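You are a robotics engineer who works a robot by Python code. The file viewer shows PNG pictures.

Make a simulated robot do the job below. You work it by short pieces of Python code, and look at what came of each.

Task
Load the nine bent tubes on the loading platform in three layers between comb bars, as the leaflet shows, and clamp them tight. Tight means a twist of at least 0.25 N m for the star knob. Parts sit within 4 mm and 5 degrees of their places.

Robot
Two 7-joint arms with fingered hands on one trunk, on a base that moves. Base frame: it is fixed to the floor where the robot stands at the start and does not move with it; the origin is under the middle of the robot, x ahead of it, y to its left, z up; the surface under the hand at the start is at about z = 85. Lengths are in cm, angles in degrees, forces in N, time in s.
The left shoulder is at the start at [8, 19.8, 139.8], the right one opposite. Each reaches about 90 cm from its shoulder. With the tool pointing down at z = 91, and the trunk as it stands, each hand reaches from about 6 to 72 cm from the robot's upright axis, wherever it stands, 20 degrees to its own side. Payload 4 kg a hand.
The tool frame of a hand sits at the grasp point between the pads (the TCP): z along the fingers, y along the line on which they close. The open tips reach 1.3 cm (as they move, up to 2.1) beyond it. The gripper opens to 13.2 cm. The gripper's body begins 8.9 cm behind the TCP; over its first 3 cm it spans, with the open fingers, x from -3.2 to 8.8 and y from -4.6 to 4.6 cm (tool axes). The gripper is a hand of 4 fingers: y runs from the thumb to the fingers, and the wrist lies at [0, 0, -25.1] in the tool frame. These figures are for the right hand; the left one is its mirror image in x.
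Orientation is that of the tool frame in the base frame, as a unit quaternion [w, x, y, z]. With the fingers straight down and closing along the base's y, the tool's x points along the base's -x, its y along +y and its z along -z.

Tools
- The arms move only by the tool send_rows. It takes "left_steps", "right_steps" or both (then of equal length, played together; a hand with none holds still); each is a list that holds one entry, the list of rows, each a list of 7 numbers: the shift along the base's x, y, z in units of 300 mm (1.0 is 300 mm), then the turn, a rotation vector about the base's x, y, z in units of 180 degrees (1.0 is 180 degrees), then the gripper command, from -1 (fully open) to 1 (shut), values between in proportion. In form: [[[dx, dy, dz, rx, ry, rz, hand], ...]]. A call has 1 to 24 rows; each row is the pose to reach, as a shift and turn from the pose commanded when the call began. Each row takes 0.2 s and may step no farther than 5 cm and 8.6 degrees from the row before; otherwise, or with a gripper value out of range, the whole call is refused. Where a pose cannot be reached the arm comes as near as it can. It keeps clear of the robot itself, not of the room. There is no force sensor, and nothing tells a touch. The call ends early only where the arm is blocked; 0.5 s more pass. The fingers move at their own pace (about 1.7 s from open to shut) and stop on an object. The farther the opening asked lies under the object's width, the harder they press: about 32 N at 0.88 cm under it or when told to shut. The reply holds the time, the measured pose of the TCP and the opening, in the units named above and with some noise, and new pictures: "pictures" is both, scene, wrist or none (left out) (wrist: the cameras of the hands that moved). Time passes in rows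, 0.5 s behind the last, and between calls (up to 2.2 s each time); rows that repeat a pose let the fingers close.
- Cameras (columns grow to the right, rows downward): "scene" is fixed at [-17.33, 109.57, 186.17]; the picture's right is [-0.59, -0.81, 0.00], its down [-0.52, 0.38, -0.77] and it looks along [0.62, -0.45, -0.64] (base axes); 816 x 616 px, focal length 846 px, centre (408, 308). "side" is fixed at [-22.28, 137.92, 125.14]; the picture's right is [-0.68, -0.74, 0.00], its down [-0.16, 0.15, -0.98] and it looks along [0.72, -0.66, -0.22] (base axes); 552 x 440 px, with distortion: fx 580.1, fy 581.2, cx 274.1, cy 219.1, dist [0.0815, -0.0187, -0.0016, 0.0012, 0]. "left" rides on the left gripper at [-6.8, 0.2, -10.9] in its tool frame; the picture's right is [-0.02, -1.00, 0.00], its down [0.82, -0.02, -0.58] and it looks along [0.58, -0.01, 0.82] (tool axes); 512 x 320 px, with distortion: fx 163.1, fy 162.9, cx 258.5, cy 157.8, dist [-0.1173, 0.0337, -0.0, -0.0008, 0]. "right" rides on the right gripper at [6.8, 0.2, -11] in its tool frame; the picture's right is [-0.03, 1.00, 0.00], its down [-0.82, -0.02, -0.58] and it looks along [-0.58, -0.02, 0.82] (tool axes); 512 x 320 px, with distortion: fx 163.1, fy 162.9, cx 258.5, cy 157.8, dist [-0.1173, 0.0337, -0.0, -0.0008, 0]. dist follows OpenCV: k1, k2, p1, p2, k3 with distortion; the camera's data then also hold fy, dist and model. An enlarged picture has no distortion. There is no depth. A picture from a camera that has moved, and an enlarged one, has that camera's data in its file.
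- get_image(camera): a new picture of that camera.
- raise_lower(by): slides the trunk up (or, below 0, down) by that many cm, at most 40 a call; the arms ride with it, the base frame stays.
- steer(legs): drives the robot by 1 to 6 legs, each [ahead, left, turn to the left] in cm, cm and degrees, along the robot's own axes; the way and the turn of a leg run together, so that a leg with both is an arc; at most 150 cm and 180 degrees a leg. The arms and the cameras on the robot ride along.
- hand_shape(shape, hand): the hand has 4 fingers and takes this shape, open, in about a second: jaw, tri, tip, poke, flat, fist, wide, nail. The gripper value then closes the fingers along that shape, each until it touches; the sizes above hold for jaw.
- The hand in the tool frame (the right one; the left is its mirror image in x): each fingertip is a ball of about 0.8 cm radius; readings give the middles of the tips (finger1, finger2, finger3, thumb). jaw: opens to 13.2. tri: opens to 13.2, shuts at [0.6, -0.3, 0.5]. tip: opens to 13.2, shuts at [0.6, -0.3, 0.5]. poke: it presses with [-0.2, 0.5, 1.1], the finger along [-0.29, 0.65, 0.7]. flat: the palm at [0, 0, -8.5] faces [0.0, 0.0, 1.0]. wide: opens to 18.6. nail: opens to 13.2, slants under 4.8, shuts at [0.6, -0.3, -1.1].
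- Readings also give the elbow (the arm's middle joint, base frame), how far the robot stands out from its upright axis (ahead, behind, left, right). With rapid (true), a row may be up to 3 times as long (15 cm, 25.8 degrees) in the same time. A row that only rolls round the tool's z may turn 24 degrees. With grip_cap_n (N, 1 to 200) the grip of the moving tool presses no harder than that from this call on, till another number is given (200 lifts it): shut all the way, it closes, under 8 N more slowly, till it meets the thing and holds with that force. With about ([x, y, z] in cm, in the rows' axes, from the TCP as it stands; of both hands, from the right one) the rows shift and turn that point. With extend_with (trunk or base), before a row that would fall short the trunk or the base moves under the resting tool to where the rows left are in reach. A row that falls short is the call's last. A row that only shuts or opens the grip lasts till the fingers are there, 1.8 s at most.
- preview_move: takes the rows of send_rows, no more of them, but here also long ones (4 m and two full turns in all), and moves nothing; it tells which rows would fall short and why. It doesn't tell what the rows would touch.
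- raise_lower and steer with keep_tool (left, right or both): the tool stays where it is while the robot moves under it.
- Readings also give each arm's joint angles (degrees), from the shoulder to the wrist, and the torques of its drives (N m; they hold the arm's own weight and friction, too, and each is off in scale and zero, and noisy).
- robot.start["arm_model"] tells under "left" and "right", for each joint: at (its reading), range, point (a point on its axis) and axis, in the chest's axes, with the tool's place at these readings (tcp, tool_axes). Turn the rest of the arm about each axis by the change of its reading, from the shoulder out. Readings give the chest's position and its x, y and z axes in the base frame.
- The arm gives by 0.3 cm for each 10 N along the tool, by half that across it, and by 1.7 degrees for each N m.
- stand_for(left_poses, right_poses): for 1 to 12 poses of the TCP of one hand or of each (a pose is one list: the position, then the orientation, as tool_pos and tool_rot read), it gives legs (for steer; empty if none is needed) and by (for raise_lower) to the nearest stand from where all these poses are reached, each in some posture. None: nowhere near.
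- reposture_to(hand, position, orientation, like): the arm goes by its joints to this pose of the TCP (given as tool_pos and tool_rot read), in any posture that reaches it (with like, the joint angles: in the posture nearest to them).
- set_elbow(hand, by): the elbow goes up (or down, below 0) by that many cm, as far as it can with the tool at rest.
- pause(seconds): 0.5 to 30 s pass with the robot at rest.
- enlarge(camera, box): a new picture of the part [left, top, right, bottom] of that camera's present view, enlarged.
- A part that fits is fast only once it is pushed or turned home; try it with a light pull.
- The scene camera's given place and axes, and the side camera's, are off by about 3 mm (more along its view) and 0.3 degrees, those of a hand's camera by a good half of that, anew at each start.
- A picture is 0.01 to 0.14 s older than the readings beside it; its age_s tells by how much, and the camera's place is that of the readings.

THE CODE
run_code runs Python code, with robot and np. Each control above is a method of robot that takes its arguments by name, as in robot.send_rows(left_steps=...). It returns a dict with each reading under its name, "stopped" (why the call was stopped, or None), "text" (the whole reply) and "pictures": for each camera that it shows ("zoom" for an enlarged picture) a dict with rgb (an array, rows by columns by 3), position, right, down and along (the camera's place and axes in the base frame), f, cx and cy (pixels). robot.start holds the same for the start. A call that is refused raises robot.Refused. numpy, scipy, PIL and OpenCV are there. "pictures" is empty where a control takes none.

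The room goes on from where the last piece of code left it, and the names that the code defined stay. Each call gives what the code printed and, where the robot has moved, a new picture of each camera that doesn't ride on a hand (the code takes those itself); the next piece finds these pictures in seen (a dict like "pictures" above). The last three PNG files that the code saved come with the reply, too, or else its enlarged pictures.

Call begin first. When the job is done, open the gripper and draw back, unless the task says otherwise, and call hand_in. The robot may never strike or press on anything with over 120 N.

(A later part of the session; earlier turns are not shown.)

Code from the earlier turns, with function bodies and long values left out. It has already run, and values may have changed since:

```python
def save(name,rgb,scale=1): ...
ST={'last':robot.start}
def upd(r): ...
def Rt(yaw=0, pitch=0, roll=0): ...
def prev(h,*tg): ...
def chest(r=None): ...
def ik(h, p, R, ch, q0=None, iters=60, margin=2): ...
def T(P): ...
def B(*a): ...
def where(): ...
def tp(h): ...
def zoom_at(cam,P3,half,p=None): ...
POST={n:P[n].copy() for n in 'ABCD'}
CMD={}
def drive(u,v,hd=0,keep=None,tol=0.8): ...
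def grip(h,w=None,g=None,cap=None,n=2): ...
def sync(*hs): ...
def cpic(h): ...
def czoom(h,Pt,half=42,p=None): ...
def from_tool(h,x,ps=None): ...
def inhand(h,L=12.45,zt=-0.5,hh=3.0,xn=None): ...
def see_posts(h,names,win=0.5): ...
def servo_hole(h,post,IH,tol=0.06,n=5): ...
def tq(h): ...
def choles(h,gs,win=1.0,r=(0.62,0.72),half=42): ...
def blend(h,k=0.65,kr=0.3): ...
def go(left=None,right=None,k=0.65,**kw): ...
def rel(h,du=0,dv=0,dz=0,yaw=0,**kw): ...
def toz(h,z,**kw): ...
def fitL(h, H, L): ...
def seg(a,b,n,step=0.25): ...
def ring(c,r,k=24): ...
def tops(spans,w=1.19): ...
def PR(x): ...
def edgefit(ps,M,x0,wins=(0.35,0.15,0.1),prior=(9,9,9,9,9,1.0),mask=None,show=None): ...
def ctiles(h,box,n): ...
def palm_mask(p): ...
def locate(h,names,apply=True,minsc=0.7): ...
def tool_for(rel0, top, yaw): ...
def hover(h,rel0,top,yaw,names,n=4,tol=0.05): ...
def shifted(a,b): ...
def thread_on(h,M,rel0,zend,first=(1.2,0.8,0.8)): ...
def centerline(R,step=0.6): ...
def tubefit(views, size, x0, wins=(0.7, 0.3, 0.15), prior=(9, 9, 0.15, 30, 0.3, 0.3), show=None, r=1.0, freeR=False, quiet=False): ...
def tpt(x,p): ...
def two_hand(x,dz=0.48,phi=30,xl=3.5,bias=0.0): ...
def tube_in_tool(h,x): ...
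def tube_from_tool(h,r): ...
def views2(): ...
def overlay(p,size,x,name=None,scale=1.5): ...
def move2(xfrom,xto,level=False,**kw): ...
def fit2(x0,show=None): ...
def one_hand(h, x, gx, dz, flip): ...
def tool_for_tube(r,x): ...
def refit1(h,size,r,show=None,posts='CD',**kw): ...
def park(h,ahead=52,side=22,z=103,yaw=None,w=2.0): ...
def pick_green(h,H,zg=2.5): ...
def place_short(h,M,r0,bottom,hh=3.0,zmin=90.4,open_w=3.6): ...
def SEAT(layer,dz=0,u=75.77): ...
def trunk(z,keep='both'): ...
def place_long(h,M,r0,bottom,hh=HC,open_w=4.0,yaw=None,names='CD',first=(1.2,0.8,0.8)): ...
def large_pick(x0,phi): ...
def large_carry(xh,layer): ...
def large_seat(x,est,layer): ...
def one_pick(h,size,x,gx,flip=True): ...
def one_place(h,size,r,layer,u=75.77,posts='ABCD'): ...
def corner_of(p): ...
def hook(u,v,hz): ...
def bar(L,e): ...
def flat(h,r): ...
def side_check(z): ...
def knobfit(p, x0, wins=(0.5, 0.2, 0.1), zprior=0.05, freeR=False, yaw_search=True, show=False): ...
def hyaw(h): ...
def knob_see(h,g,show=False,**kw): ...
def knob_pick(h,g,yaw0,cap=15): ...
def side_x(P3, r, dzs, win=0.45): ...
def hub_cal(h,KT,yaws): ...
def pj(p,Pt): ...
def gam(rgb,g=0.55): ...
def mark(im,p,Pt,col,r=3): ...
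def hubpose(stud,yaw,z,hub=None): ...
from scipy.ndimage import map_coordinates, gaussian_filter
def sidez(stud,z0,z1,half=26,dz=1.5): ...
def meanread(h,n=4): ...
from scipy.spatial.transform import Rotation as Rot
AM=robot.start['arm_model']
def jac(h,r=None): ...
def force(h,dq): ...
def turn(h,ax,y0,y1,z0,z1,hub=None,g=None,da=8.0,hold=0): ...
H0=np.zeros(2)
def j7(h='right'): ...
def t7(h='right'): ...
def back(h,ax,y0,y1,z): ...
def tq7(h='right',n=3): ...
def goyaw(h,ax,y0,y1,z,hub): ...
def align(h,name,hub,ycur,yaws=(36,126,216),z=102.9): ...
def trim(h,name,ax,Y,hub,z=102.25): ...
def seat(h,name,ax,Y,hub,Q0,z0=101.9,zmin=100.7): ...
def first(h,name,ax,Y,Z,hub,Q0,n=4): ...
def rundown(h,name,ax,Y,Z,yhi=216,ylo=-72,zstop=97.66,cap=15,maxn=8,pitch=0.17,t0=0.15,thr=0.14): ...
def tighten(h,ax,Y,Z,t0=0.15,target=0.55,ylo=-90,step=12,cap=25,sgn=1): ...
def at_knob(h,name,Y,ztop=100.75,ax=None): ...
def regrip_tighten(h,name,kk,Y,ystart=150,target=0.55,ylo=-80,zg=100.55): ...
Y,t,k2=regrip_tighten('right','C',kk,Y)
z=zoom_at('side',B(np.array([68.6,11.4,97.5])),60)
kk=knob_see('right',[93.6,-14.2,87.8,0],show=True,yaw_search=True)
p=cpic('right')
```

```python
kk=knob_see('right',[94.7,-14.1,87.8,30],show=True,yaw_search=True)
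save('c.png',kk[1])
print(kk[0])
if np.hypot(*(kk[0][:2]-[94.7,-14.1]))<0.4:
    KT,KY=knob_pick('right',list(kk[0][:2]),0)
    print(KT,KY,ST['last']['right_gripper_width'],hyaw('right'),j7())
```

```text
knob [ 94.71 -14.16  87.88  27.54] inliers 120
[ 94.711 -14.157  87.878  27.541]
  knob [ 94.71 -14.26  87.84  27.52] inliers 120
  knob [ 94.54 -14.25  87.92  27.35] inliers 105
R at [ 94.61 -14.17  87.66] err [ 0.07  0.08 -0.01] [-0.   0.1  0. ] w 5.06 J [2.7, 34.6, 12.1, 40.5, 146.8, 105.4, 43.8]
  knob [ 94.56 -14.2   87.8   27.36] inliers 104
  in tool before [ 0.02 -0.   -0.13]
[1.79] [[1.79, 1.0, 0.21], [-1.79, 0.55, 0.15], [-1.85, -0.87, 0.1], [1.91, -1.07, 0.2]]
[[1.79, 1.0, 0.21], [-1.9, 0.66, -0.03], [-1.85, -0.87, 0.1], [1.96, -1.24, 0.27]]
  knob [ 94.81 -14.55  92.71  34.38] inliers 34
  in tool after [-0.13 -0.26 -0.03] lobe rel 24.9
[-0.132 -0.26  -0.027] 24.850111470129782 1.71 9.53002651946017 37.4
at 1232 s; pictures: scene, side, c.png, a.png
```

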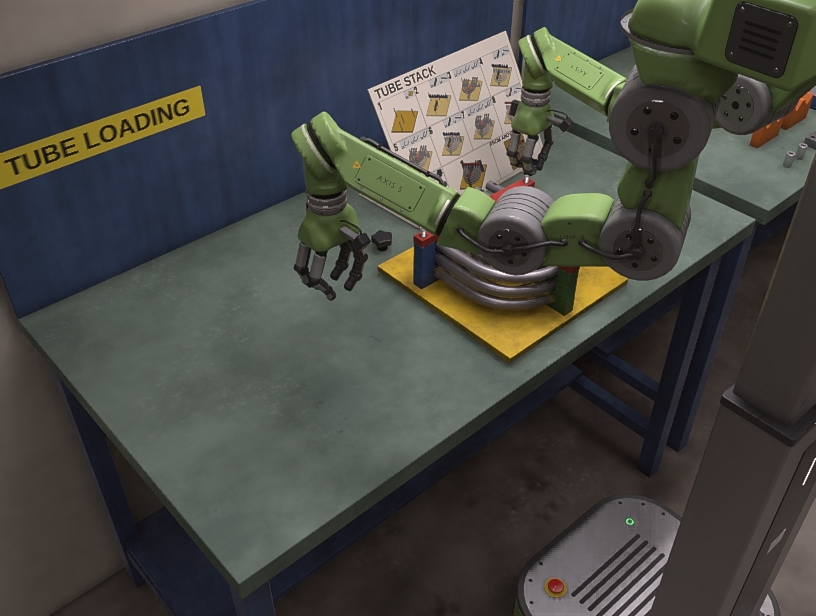

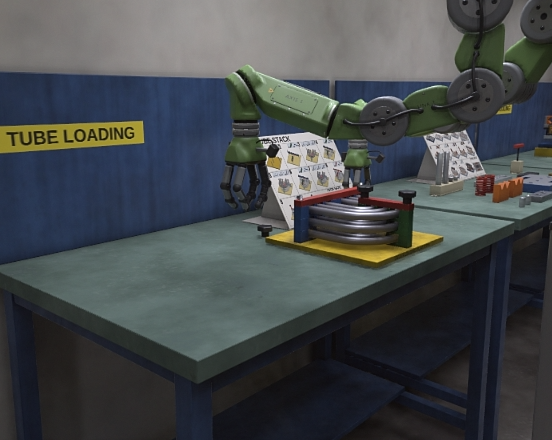

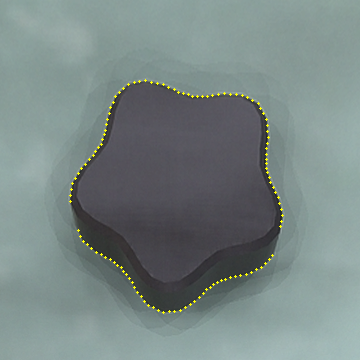

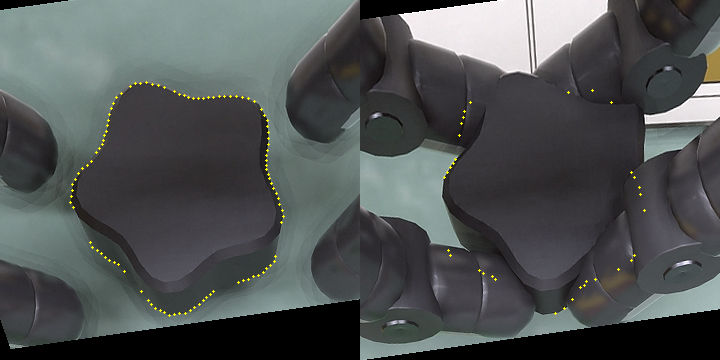

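```python
toz('right',105.5)
go(right=(B(np.array([88,-10,105.5])),Rt(36)))
z1=zoom_at('side',B(tp('right')+np.array([0,0,-0.5])),20)
go(right=(B(np.array([88,-10,105.5])),Rt(126)))
z2=zoom_at('side',B(tp('right')+np.array([0,0,-0.5])),20)
save('a.png',np.hstack([gam(z1['rgb'],0.7),gam(z2['rgb'],0.7)]),1.2)
print(ST['last']['right_fingertips'])
z=czoom('right',from_tool('right',np.array([0,0,-0.3])),half=55); save('b.png',gam(z['rgb'],0.7),1.5)
```

```text
R at [ 94.55 -14.3  105.53] err [-0.08  0.03  0.03] [ 0.  -0.1  0. ] w 1.73 J [2.9, 27.2, 41.0, 43.3, 122.3, 145.0, 19.1]
R at [ 88.05  -9.98 105.54] err [0.05 0.02 0.04] [ 0.4 -0.2 -0. ] w 1.73 J [-1.8, 5.4, 63.5, 45.8, 116.8, 152.1, -8.2]
R at [ 88.03 -10.06 105.49] err [ 0.03 -0.06 -0.01] [-0.   0.2 -0. ] w 1.73 J [-1.9, 1.9, 77.8, 27.9, 127.8, 137.5, -87.0]
[[1.79, 1.0, 0.21], [-1.9, 0.66, -0.03], [-1.85, -0.87, 0.1], [2.03, -1.12, 0.26]]
at 1239 s; pictures: scene, side, a.png, b.png
```

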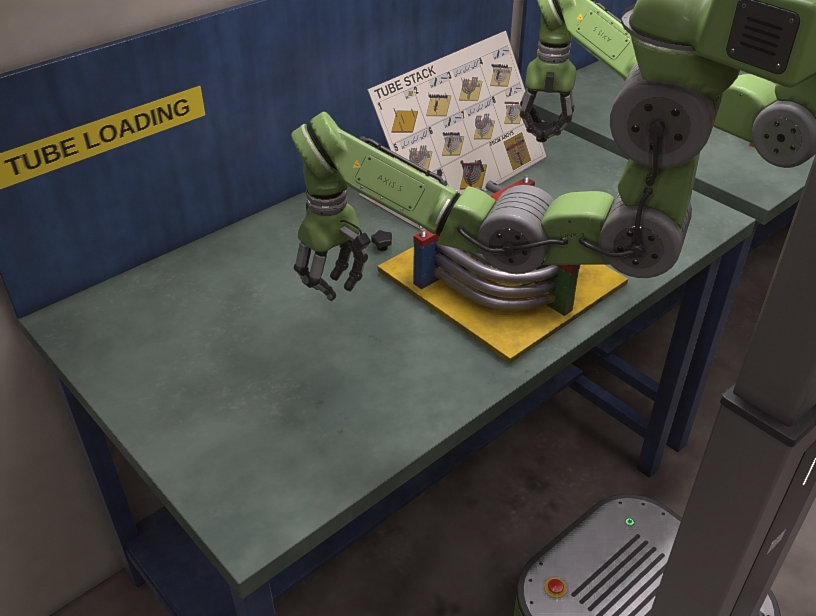

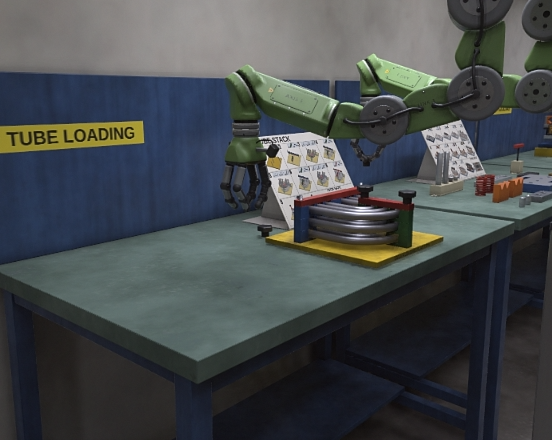

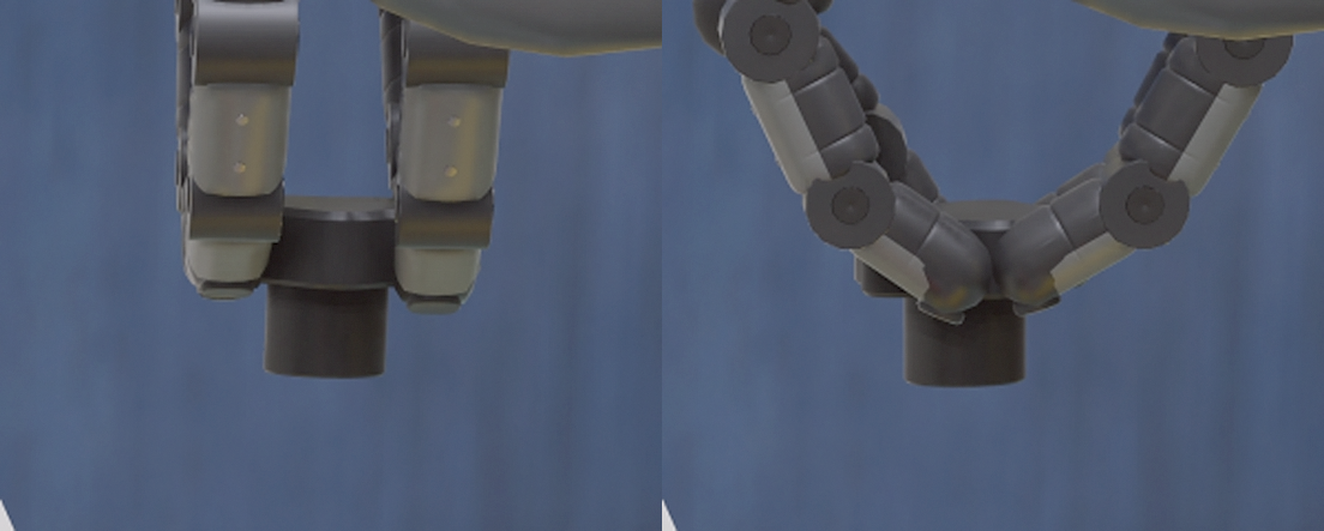

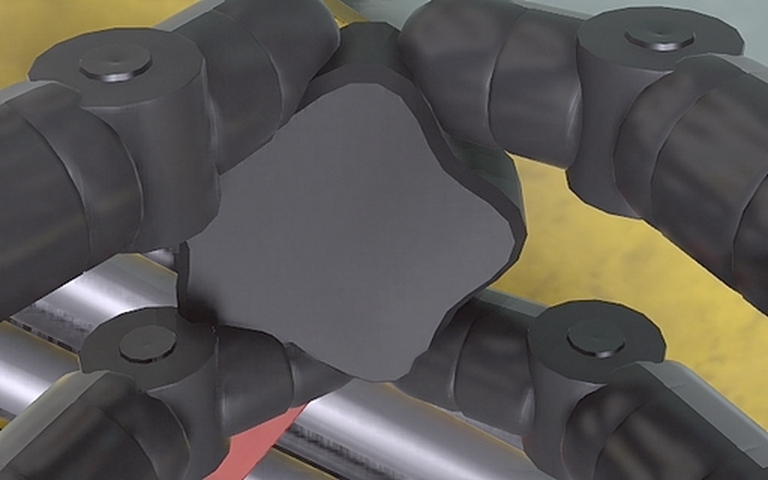

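```python
go(right=(B(np.array([88.5,1.0,105.0])),Rt(36)))
upd(robot.pause(seconds=0.5))
r1=see_posts('right','AB')
go(right=(B(np.array([89.5,-2.4,104.5])),Rt(0)))
upd(robot.pause(seconds=0.5))
r2=see_posts('right','AB')
p=cpic('right'); save('b.png',p['rgb'],2)
save('a.png',np.hstack(list(r1[1])+list(r2[1])))
print(where(),tp('right'),T(CMD['right'][0]))
```

```text
R at [ 88.38   0.92 104.99] err [-0.12 -0.08 -0.01] [0.1 0.  0.1] w 1.73 J [-14.5, 11.9, 54.2, 47.5, 118.5, 149.7, 6.3]
  post A [85.16 25.41 98.93] d [-0.07  0.1 ] r 0.399 sc 0.97
  post B [85.18 -2.42 98.92] d [-0.09  0.  ] r 0.398 sc 1.42
R at [ 89.58  -2.46 104.52] err [ 0.08 -0.06  0.02] [-0.1 -0.1  0.1] w 1.73 J [-10.6, 15.3, 45.7, 54.1, 115.2, 153.4, 35.2]
  post A [85.74 25.81 98.93] d [0.5 0.5] r 0.380 sc 0.03
  post B [85.22 -2.5  98.92] d [-0.05 -0.07] r 0.420 sc 1.02
[32.24   8.764 -0.65 ] [ 89.595  -2.449 104.54 ] [ 89.555  -2.437 104.513]
at 1247 s; pictures: scene, side, b.png, a.png
```

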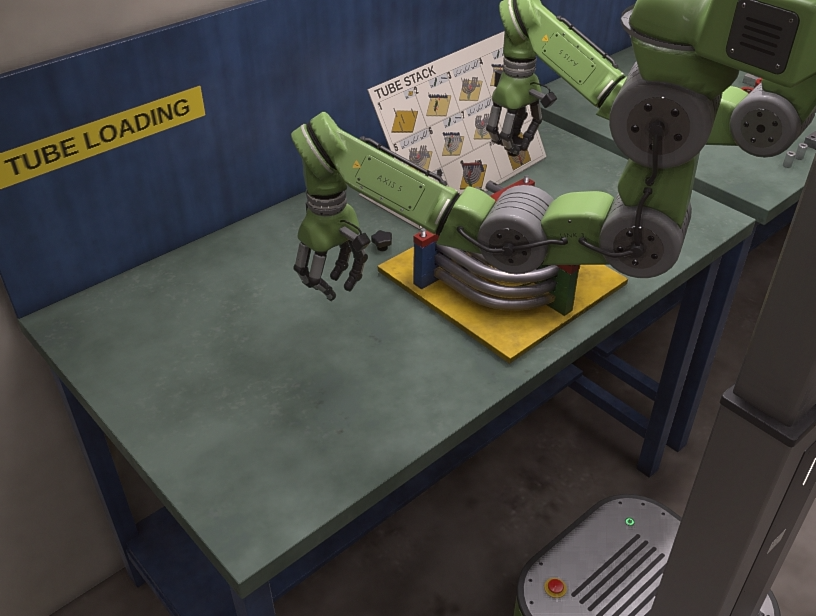

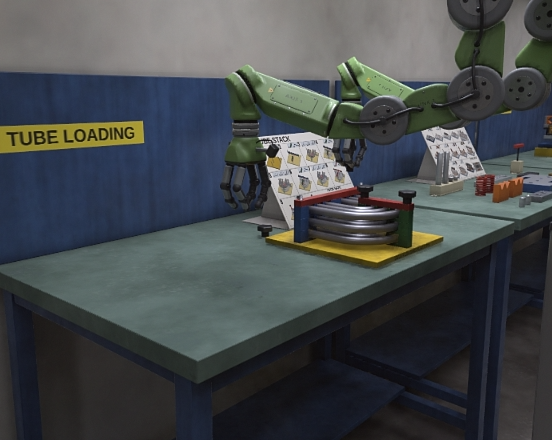

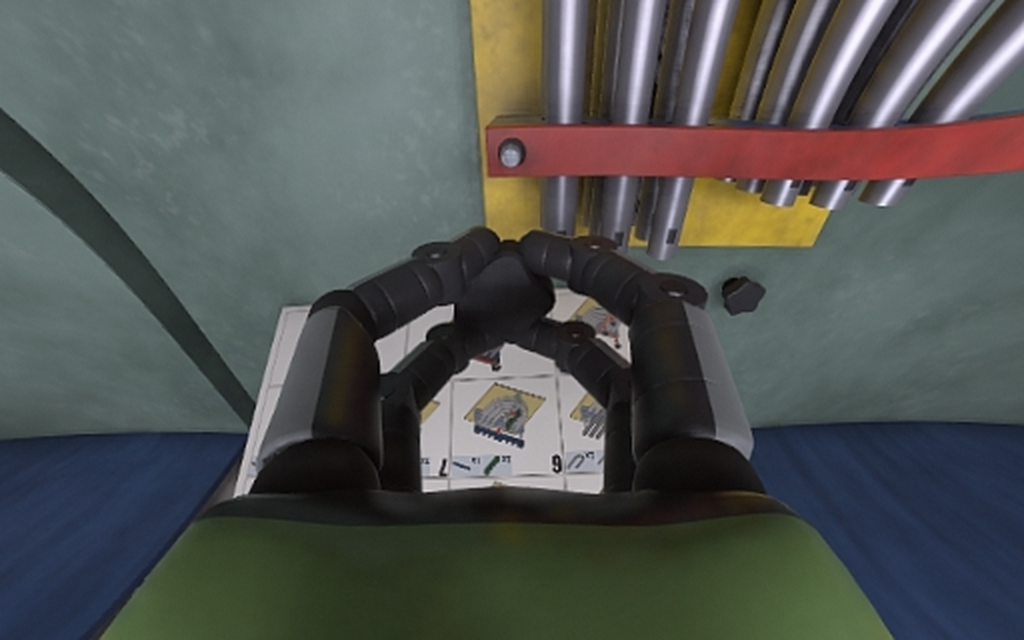

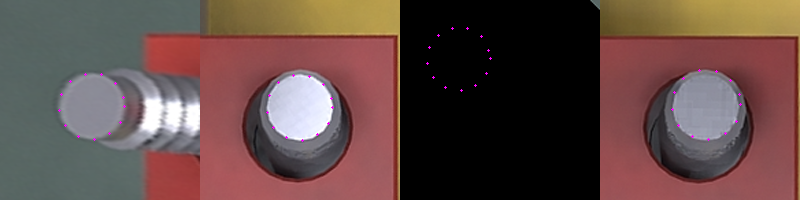

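```python
SDZ=[-0.15,-0.25,-0.35,-0.45]
def align(h,name,hub,ycur,ax,yaws=(36,126,216),z=102.9):
    st=POST[name]
    so,ex,_=side_x(st,0.47,SDZ); s0=np.median(so[:,0]); print('stud off',so.T,ex)
    A=[];b=[];E=[]
    for y in yaws:
        ycur=goyaw(h,ax,ycur,y,z,hub)
        P,Q=meanread(h,2)
        o,ex,img=side_x(np.r_[st[:2],P[2]-2.75],1.08,[0.25,0.45,0.65,0.85])
        Rm=np.array([T(Rt(y).apply(e)) for e in np.eye(3)]).T
        err=P-T(hubpose(ax,y,z,hub)[0]); E.append(err)
        print(y,'hub off',o[:,0],o[:,1],'read err',err)
        A.append([ex[:2]@Rm[:2,0],ex[:2]@Rm[:2,1],1]); b.append(np.median(o[:,0])-s0-0.5*ex[:2]@err[:2])
    s=np.linalg.lstsq(np.array(A),np.array(b),rcond=None)[0]
    print('dhub, bias',s,'mean err',np.mean(E,0))
    return hub+s[:2],s[2],ex,np.array(E),ycur,Q
HUB=np.array([-0.1,-0.55]); AX=np.array([85.21,-2.45])
go(right=hubpose(AX,0,104.0),quiet=True); go(right=hubpose(AX,0,102.9),quiet=True); go(right=hubpose(AX,0,102.9))
HUB,bias,ex,E,Y,Q0=align('right','B',HUB,0,AX)
print(HUB,j7())
hz,g_,z=sidez(POST['B'],99.4,100.8); print(hz,g_); save('b.png',gam(z['rgb'],0.7),1.3)
```

```text
R at [ 85.01  -1.94 102.81] err [-0.1  -0.04 -0.09] [0.  0.  0.2] w 1.73 J [-12.1, 2.5, 51.6, 60.3, 116.8, 151.5, 38.2]
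stud off [[-0.02 -0.05 -0.04 -0.05]
 [ 0.4   0.42  0.42  0.42]] [-0.835 -0.551  0.   ]
36 hub off [0.13 0.13 0.14 0.14] [1.07 1.07 1.07 1.07] read err [ 0.059  0.142 -0.03 ]
126 hub off [0.02 0.01 0.   0.  ] [1.07 1.07 1.07 1.07] read err [0.118 0.1   0.17 ]
216 hub off [-0.17 -0.18 -0.18 -0.18] [1.06 1.06 1.07 1.07] read err [ 0.166 -0.073 -0.005]
dhub, bias [0.162 0.055 0.079] mean err [0.114 0.056 0.045]
[ 0.062 -0.495] -159.4
100.25000000000044 0.8870618138237196
at 1260 s; pictures: scene, side, b.png
```

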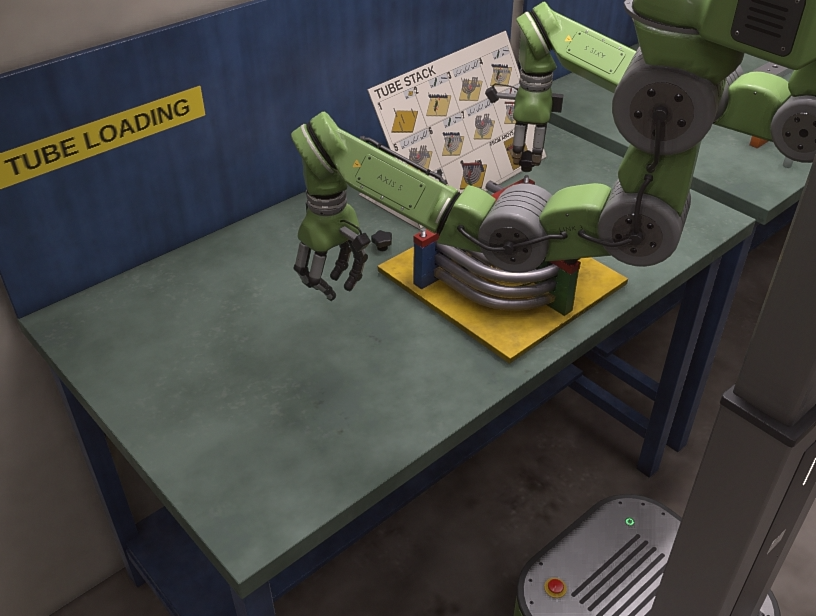

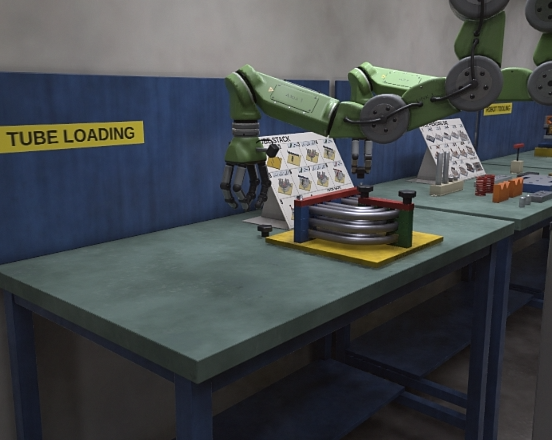

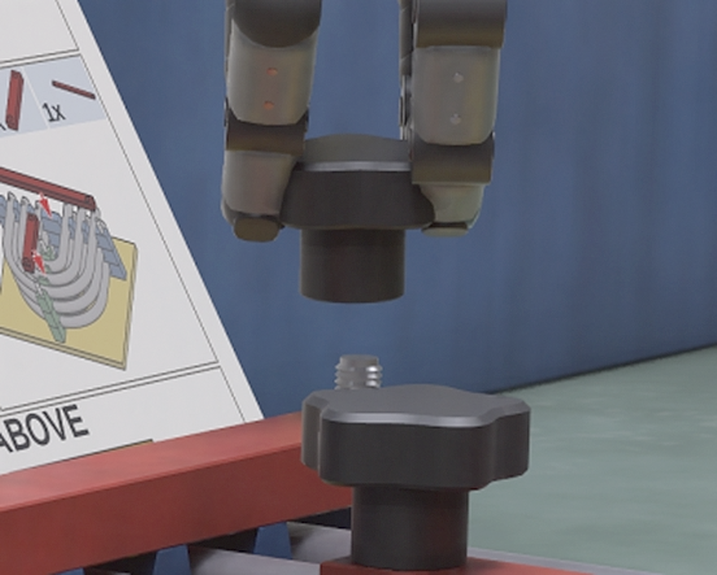

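```python
ZCAM={'A':'side','B':'scene','C':'side','D':'side'}
def sidez(stud,z0,z1,half=26,dz=1.5,cam=None):
    if cam is None:
        cam=[ZCAM[n] for n in 'ABCD' if np.hypot(*(POST[n][:2]-np.array(stud[:2])))<2][0]
    zc=zoom_at(cam,B(np.array([stud[0],stud[1],stud[2]+dz])),half if cam=='side' else 45)
    im=gaussian_filter(zc['rgb'].astype(float),(1,1,0)); g=im.max(2)
    c0=T(np.array(zc['position'])); d=c0[:2]-np.array(stud[:2]); a0=np.arctan2(d[1],d[0])
    A=a0+np.radians(np.linspace(-55,55,23))
    zs=np.arange(z0-0.05,z1,0.01); val=[]
    for zz in zs:
        P=np.c_[stud[0]+1.08*np.cos(A),stud[1]+1.08*np.sin(A),np.full(len(A),zz)]
        q=np.array([pj(zc,x) for x in P[[0,5,11,17,22]]])
        c=np.polyfit(q[:,0],q[:,1],2); xs=np.linspace(q[0,0],q[-1,0],23); ys=np.polyval(c,xs)
        val.append(map_coordinates(g,[ys,xs],order=1))
    val=np.array(val); lv=np.log(val+8)
    k=5; gr=np.median(lv[:-2*k]-lv[2*k:],axis=1)
    i=np.argmax(gr); return zs[i+k],gr[i],zc
def trim(h,name,ax,Y,hub,z=102.15):
    st=POST[name]; s0=np.median(side_x(st,0.47,SDZ)[0][:,0])
    for i in range(3):
        go(**{h:hubpose(ax,Y,z,hub)},k=0,quiet=True)
        P,Q=meanread(h,2)
        o,ex,_=side_x(np.r_[st[:2],P[2]-2.7],1.08,[0.2,0.4,0.6]); e=np.median(o[:,0])-s0
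        print(' trim',ax,'e %.2f'%e,P)
        if abs(e)<0.05: break
        ax=ax-ex[:2]*e*0.8
    return ax,Q
print('scene z',sidez(POST['B'],99.4,100.8)[:2])
Y=goyaw('right',AX,216,210,102.9,HUB)
AX,Q0=trim('right','B',AX,Y,HUB)
print('scene z',sidez(POST['B'],99.0,100.2)[:2],'side z',sidez(POST['B'],99.0,100.2,cam='side')[:2])
AX,Z,hz,z=seat('right','B',AX,Y,HUB,Q0,z0=101.8,zmin=100.6)
print(AX,Z,hz); save('b.png',gam(z['rgb'],0.7),1.3)
z=sidez(POST['B'],99.0,100.2,cam='side')[2]; save('a.png',gam(z['rgb'],0.7),1.3)
```

```text
scene z (np.float64(100.37000000000053), np.float64(0.5038913363455162))
 trim [85.21 -2.45] e 0.03 [ 85.426  -2.788 102.215]
scene z (np.float64(99.5300000000003), np.float64(0.9192940334878723)) side z (np.float64(99.45000000000026), np.float64(0.8975768963368305))
 seat 101.80 [ 85.555  -2.896 101.75 ] hub z 99.14 (0.72) F [0.032 0.003 0.039]
 seat 101.60 [ 85.703  -2.931 101.575] hub z 98.98 (0.38) F [ 0.139  0.128 -0.17 ]
 seat 101.40 [ 85.538  -2.673 101.44 ] hub z 98.82 (0.27) F [ 0.646 -0.082 -0.783]
 seat 101.20 [ 85.556  -2.735 101.14 ] hub z 98.22 (0.17) F [ 1.835  0.377 -0.505]
 seat 101.05 [ 85.565  -2.947 100.98 ] hub z 98.22 (0.17) F [2.179 0.447 0.762]
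 seat 100.90 [ 85.555  -2.946 100.97 ] hub z 98.00 (0.16) F [ 1.827  0.278 -1.66 ]
 seat 100.75 [ 85.546  -2.935 100.95 ] hub z 98.22 (0.17) F [ 1.348  1.452 -5.315]
[85.177 -2.457] 100.74999999999997 98.2200000000002
at 1274 s; pictures: scene, side, b.png, a.png
```

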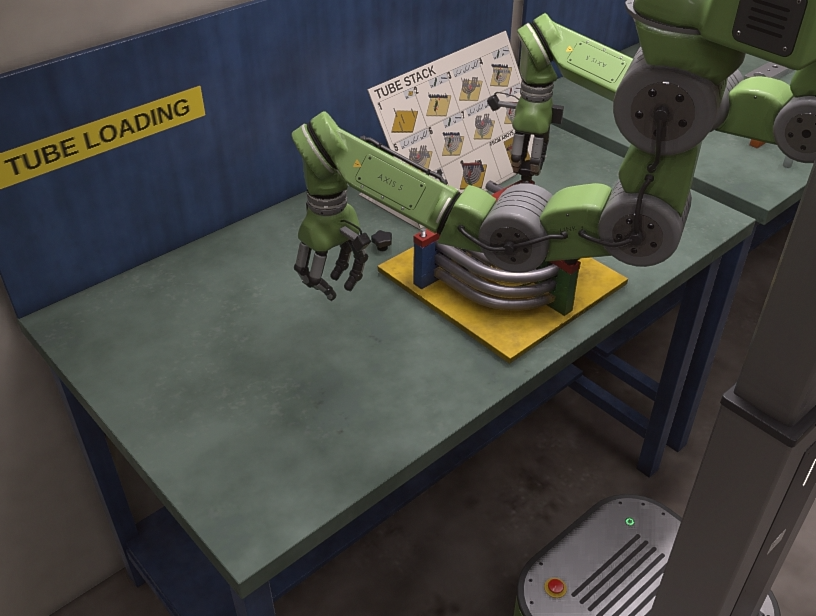

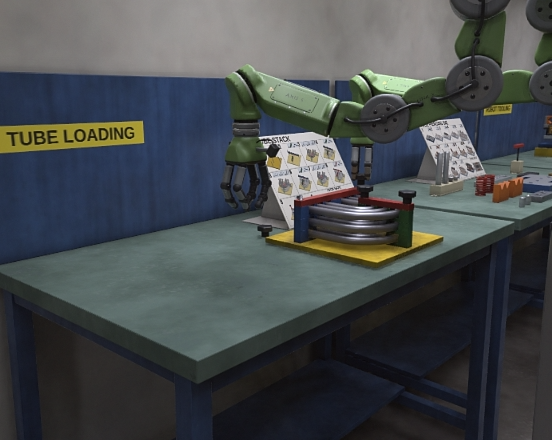

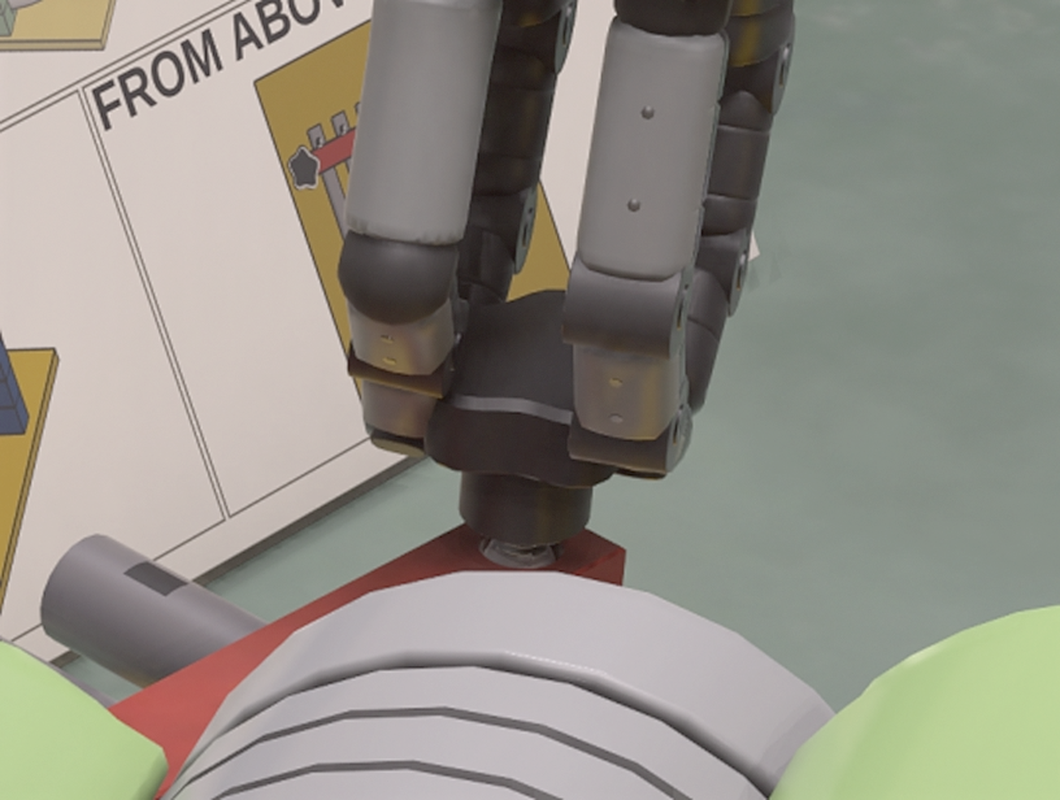

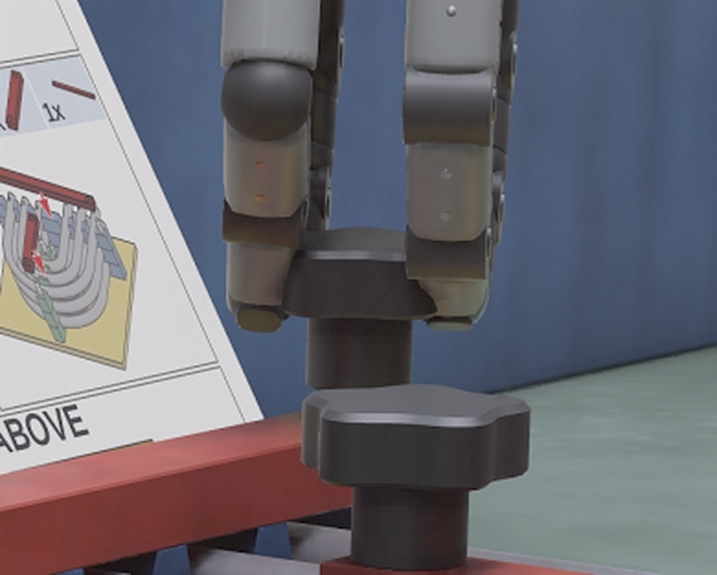

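```python
def first2(h,name,ax,Y,Z,hub,Q0,n=4):
    for i in range(n):
        turn(h,ax,Y,Y-72,Z,Z-0.035,hub); Y-=72; Z-=0.035
        Q=np.array(ST['last'][h+'_joint torques'])
        print(Y,tp(h),'t7',Q[6],ST['last'][h+'_gripper_width'],'F',force(h,Q-Q0)[0],j7(h))
        if abs(Q[6]-Q0[6])>0.3: break
    za=sidez(POST[name],99.0,100.2,cam='side')[2]
    turn(h,ax,Y,Y,Z,Z+0.65,hub); Q2=np.array(ST['last'][h+'_joint torques'])
    zb=sidez(POST[name],99.0,100.2,cam='side')[2]
    print('pull',tp(h),force(h,Q2-Q)[0])
    turn(h,ax,Y,Y,Z+0.65,Z+0.25,hub); Z+=0.25
    return Y,Z,za,zb
Z+=0.05
Y,Z,za,zb=first2('right','B',AX,Y,Z,HUB,Q0)
save('a.png',np.hstack([gam(za['rgb'],0.7),gam(zb['rgb'],0.7)]),1.2)
```

```text
138 [ 84.822  -2.742 100.97 ] t7 0.19 1.72 F [ 1.447  1.596 -4.398] -84.9
66 [ 84.831  -2.15  100.9  ] t7 0.22 1.68 F [ 4.866  0.113 -4.451] -17.2
-6 [ 85.339  -1.9   100.87 ] t7 0.22 1.69 F [ 6.311  0.803 -6.824] 49.3
-78 [ 85.799  -2.227 100.81 ] t7 0.15 1.69 F [ 4.965  0.603 -6.567] 114.0
pull [ 85.767  -2.345 101.04 ] [-1.468 -0.125 14.584]
at 1283 s; pictures: scene, side, a.png
```

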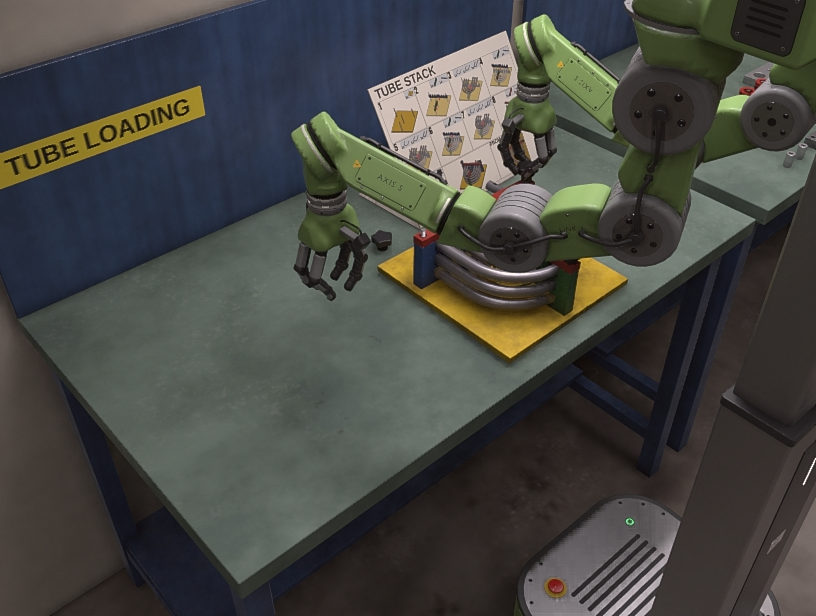

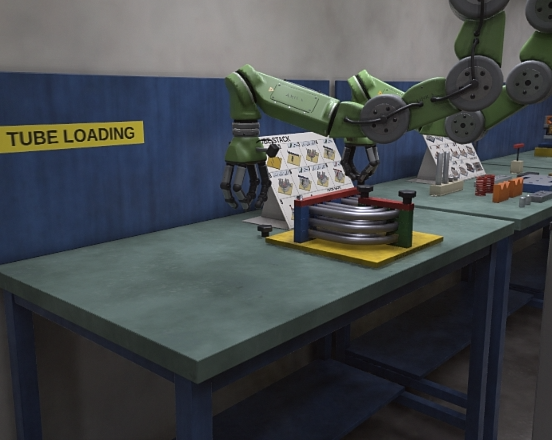

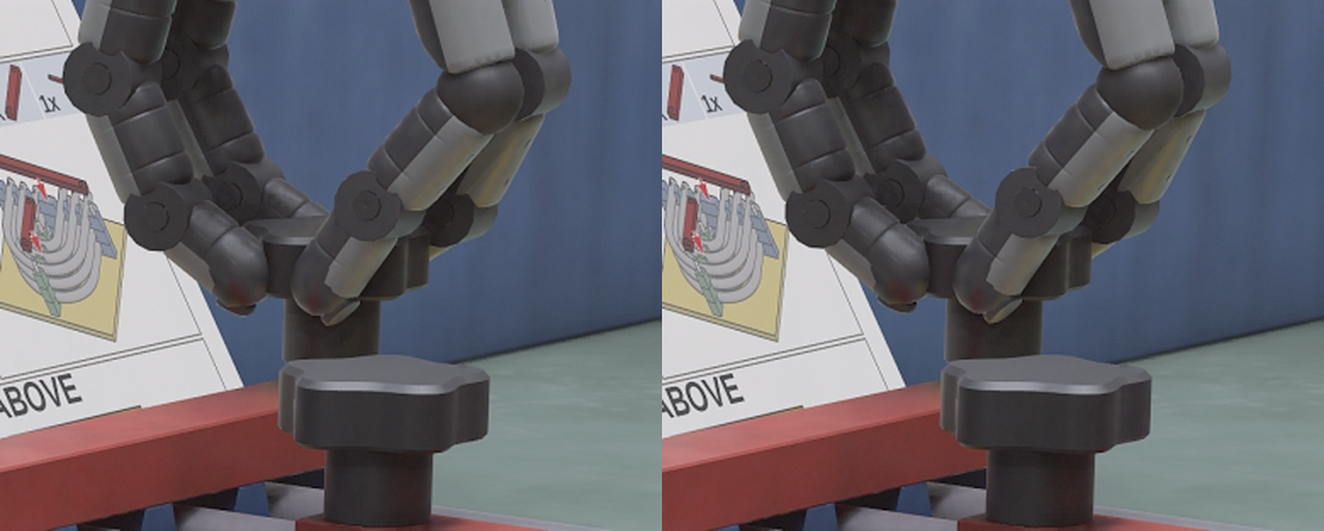

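```python
def rundown2(h,name,ax,Y,Z,hz,yhi=200,span=288,cap=15,maxn=6,pitch=0.165,t0=0.15,thr=0.12):
    st=POST[name]
    for n in range(maxn):
        kk=knob_see(h,[ax[0],ax[1],hz+3.08,0],show=False,yaw_search=True)
        k=kk[0] if isinstance(kk,tuple) else kk
        y1=k[3]-54; y1+=36*np.floor((yhi+10-y1)/36)
        Y=back(h,ax,Y,y1,Z); ylo=Y-span
        Zn=hz+2.88; turn(h,ax,Y,Y,Z,Zn,H0); Z=Zn
        grip(h,g=1,cap=cap); w0=ST['last'][h+'_gripper_width']; log=[round(t7(h),2)]
        hit=False
        while Y>ylo+1e-6:
            c=min(72 if hz>97.85 else 36,Y-ylo)
            turn(h,ax,Y,Y-c,Z,Z-pitch*c/360,H0,da=18); Y-=c; Z-=pitch*c/360; hz-=pitch*c/360
            log.append(round(t7(h),2))
            if (abs(t7(h)-t0)>thr and abs(tq7(h)-t0)>thr): hit=True; break
        print('stroke',n,'from %.0f'%y1,'w',w0,log,'est hz %.2f'%hz,'TCP',tp(h),'J7',j7(h))
        if hit: return Y,Z,hz,True
        grip(h,w=6.0)
    return Y,Z,hz,False
grip('right',w=6.0); go(right=hubpose(AX,Y,Z,H0),k=0,quiet=True)
Y,Z,hz,held=rundown2('right','B',AX,Y,Z,98.22,maxn=6)
z=sidez(POST['B'],99.0,100.2,cam='side')[2]; save('a.png',gam(z['rgb'],0.7),1.3)
z=sidez(POST['B'],99.0,100.2,cam='scene')[2]; save('b.png',gam(z['rgb'],0.6),1.0)
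print(Y,Z,hz,held)
```

```text
knob [ 85.07  -2.49 101.21  14.01] inliers 101
stroke 0 from 176 w 2.01 [0.16, 0.12, 0.15, 0.14, 0.2] est hz 98.09 TCP [ 85.138  -2.301 101.06 ] J7 139.6
  knob [ 85.1   -2.48 101.09  15.21] inliers 95
stroke 1 from 177 w 1.93 [0.18, 0.14, 0.16, 0.22, 0.19] est hz 97.96 TCP [ 85.19   -2.186 100.8  ] J7 137.2
  knob [ 85.09  -2.41 101.03  13.77] inliers 94
stroke 2 from 176 w 1.95 [0.17, 0.19, 0.14, 0.19, 0.2] est hz 97.82 TCP [ 85.151  -2.273 100.77 ] J7 137.5
  knob [ 85.09  -2.46 100.9   12.27] inliers 98
stroke 3 from 174 w 2.04 [0.16, 0.2, 0.19, 0.16, 0.21, 0.2, 0.2, 0.16, 0.17] est hz 97.69 TCP [ 85.259  -2.293 100.59 ] J7 139.8
  knob [ 85.01  -2.46 100.82  11.67] inliers 97
stroke 4 from 210 w 1.54 [0.12, 0.24, 0.35] est hz 97.66 TCP [ 85.351  -2.484 100.41 ] J7 -90.3
137.67235828560365 100.53900000000004 97.65900000000005 True
at 1349 s; pictures: scene, side, a.png, b.png
```

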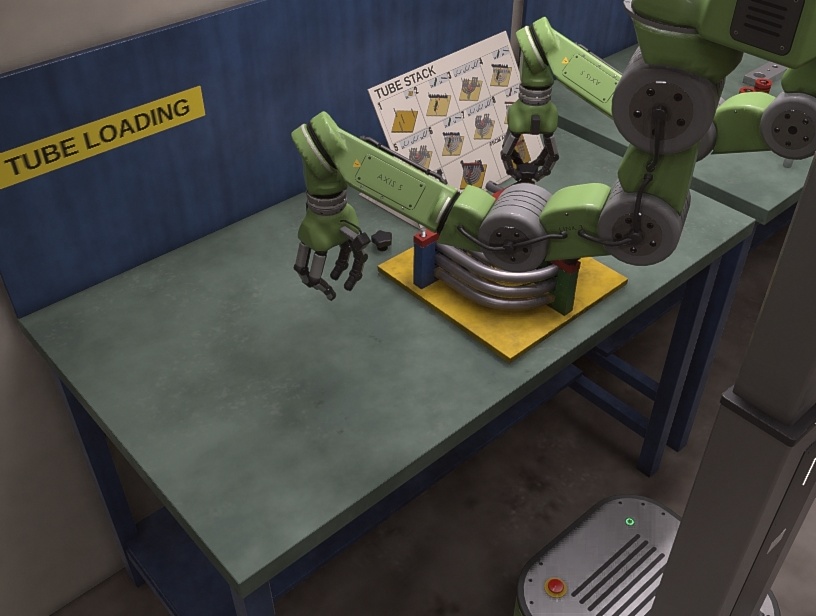

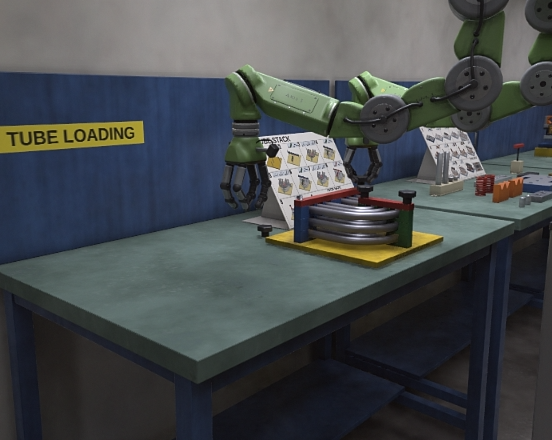

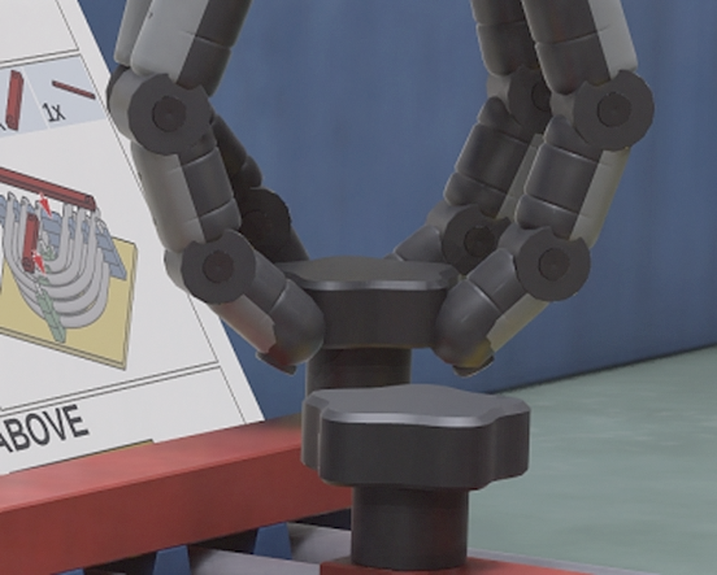

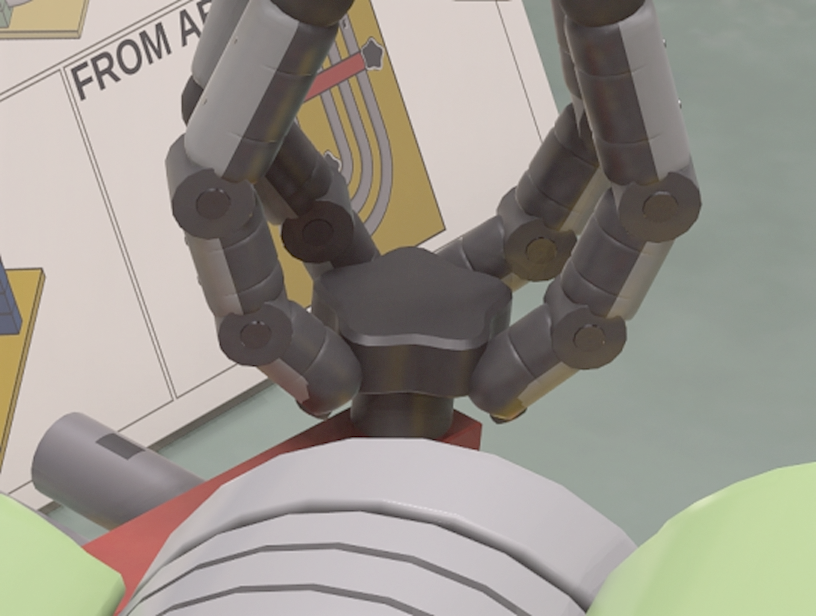

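```python
AXB=AX.copy()
grip('right',w=6.0)
toz('right',106)
Y=goyaw('right',AXB,Y,0,106,H0)
drive(39,27)
print(where(),tp('right'),tp('left'))
print(prev('right',(B(np.array([101.2,21.6,100.])),Rt(0)),(B(np.array([101.2,21.6,87.5])),Rt(0)))['text'][:200])
go(right=(B(np.array([100.0,21.6,104.])),Rt(0)))
go(right=(B(np.array([100.5,21.6,96.])),Rt(0)))
p=cpic('right'); save('b.png',p['rgb'],2)
kk=knob_see('right',[101.2,21.6,87.8,0],show=True,yaw_search=True)
save('a.png',kk[1])
```

```text
R at [ 85.35  -2.31 106.05] err [0.17 0.14 0.05] [ 0.   0.1 -0.3] w 6.09 J [-11.4, -1.0, 66.3, 48.2, 118.6, 149.6, -98.2]
robot at [39.1  27.38 -0.65] chest z 143.08
[39.1  27.38 -0.65] [ 92.115  15.982 105.94 ] [ 89.28  66.48 100.62]
every row is in reach
right fingertips at the last pose, as now bent (base frame): [[96.2, 35.1, 87.1], [99.7, 35.5, 87.1], [100.5, 27.9, 87.1], [96.8, 27.6, 87.1]]
every row is in reach
right fingertips at the last pose, as now bent (base frame): [[96.2, 35.1, 87.1], [99.7, 35.5, 87.1], [100.5, 27.9, 87.1], [96.8, 27.6, 87.1]]
R at [ 99.96  21.6  104.08] err [-0.04  0.    0.08] [0.1 0.3 0.2] w 6.09 J [-15.7, 34.7, 17.8, 58.4, 122.9, 144.4, 47.5]
R at [100.41  21.5   95.91] err [-0.09 -0.1  -0.09] [0.1 0.3 0.2] w 6.09 J [-15.4, 38.6, 5.3, 54.7, 137.9, 122.3, 62.2]
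  knob [100.79  21.88  87.8   47.11] inliers 120
at 1362 s; pictures: scene, side, b.png, a.png
```

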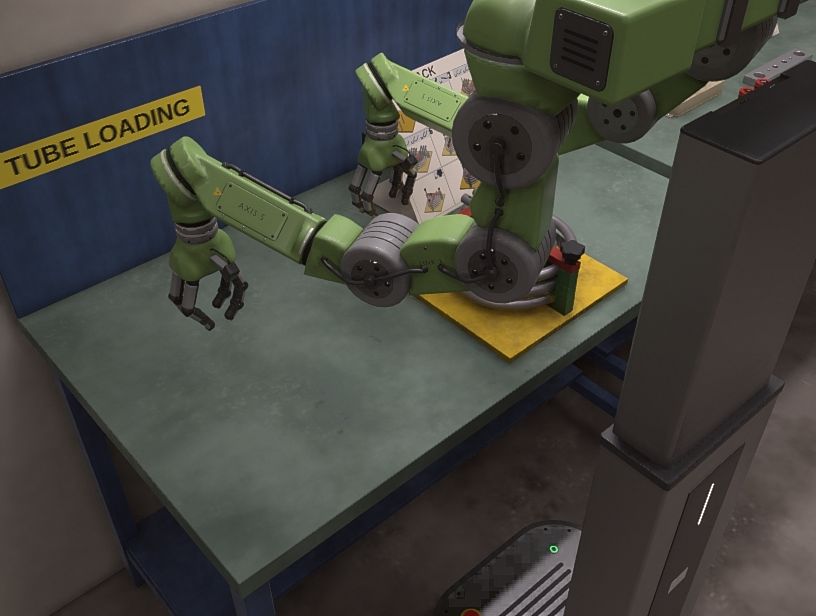

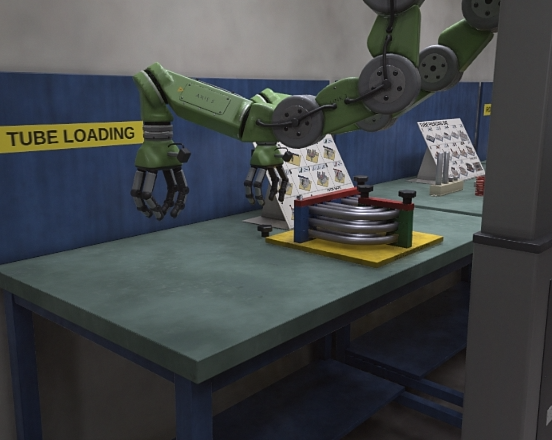

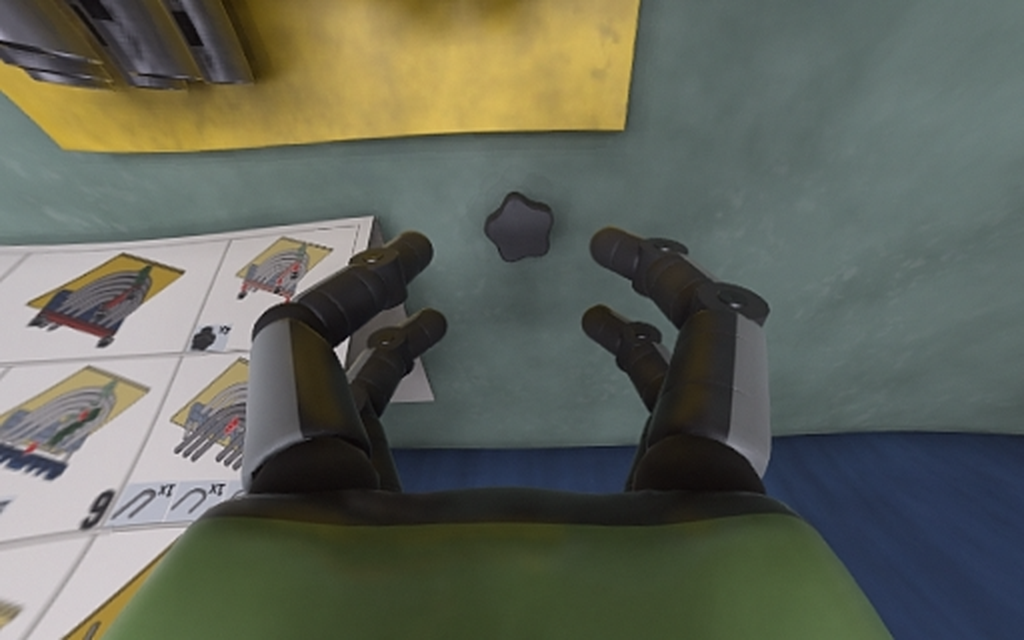

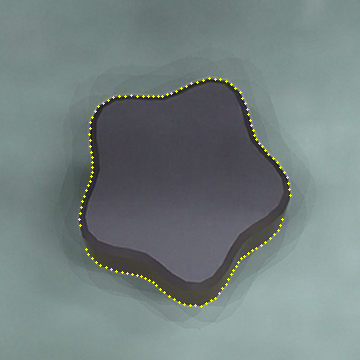

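```python
def joints_xyz(h,q):
    r=ST['last']; m=AM[h]; dq=np.radians(np.array(q)-np.array(m['at']))
    pts=np.array(m['point'],float); axs=np.array(m['axis'],float)
    for i in range(7):
        Ri=Rot.from_rotvec(axs[i]/np.linalg.norm(axs[i])*dq[i])
        for j in range(i+1,7):
            pts[j]=pts[i]+Ri.apply(pts[j]-pts[i]); axs[j]=Ri.apply(axs[j])
    C=np.array(r['chest axes']).T; c0=np.array(r['chest position'])
    return np.array([T(C@p+c0) for p in pts])
q=ST['last']['right_joint angles']
print(joints_xyz('right',q))
res=ik('right',B(np.array([100.8,21.9,87.6])),Rt(0),chest(),q0=np.array(q))
print(res)
print(joints_xyz('right',res[0]))
```

```text
[[ 46.656   7.495 153.038]
 [ 46.647   7.485 143.028]
 [ 56.787  10.134 129.895]
 [ 70.554  13.737 120.289]
 [ 80.417  16.31  118.189]
 [100.267  21.503 121.276]
 [100.252  21.518 114.276]]
(array([-15.648,  50.216,  -8.3  ,  36.932, 151.67 ,  94.31 ,  76.57 ]), np.float64(0.0023771258151552427))
[[ 46.656   7.495 153.038]
 [ 46.647   7.485 143.028]
 [ 59.123  10.803 132.274]
 [ 72.545  14.378 122.181]
 [ 81.131  16.656 116.76 ]
 [100.8    21.893 112.731]
 [100.798  21.895 105.731]]
at 1362 s; pictures: none, as the robot has not moved
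```

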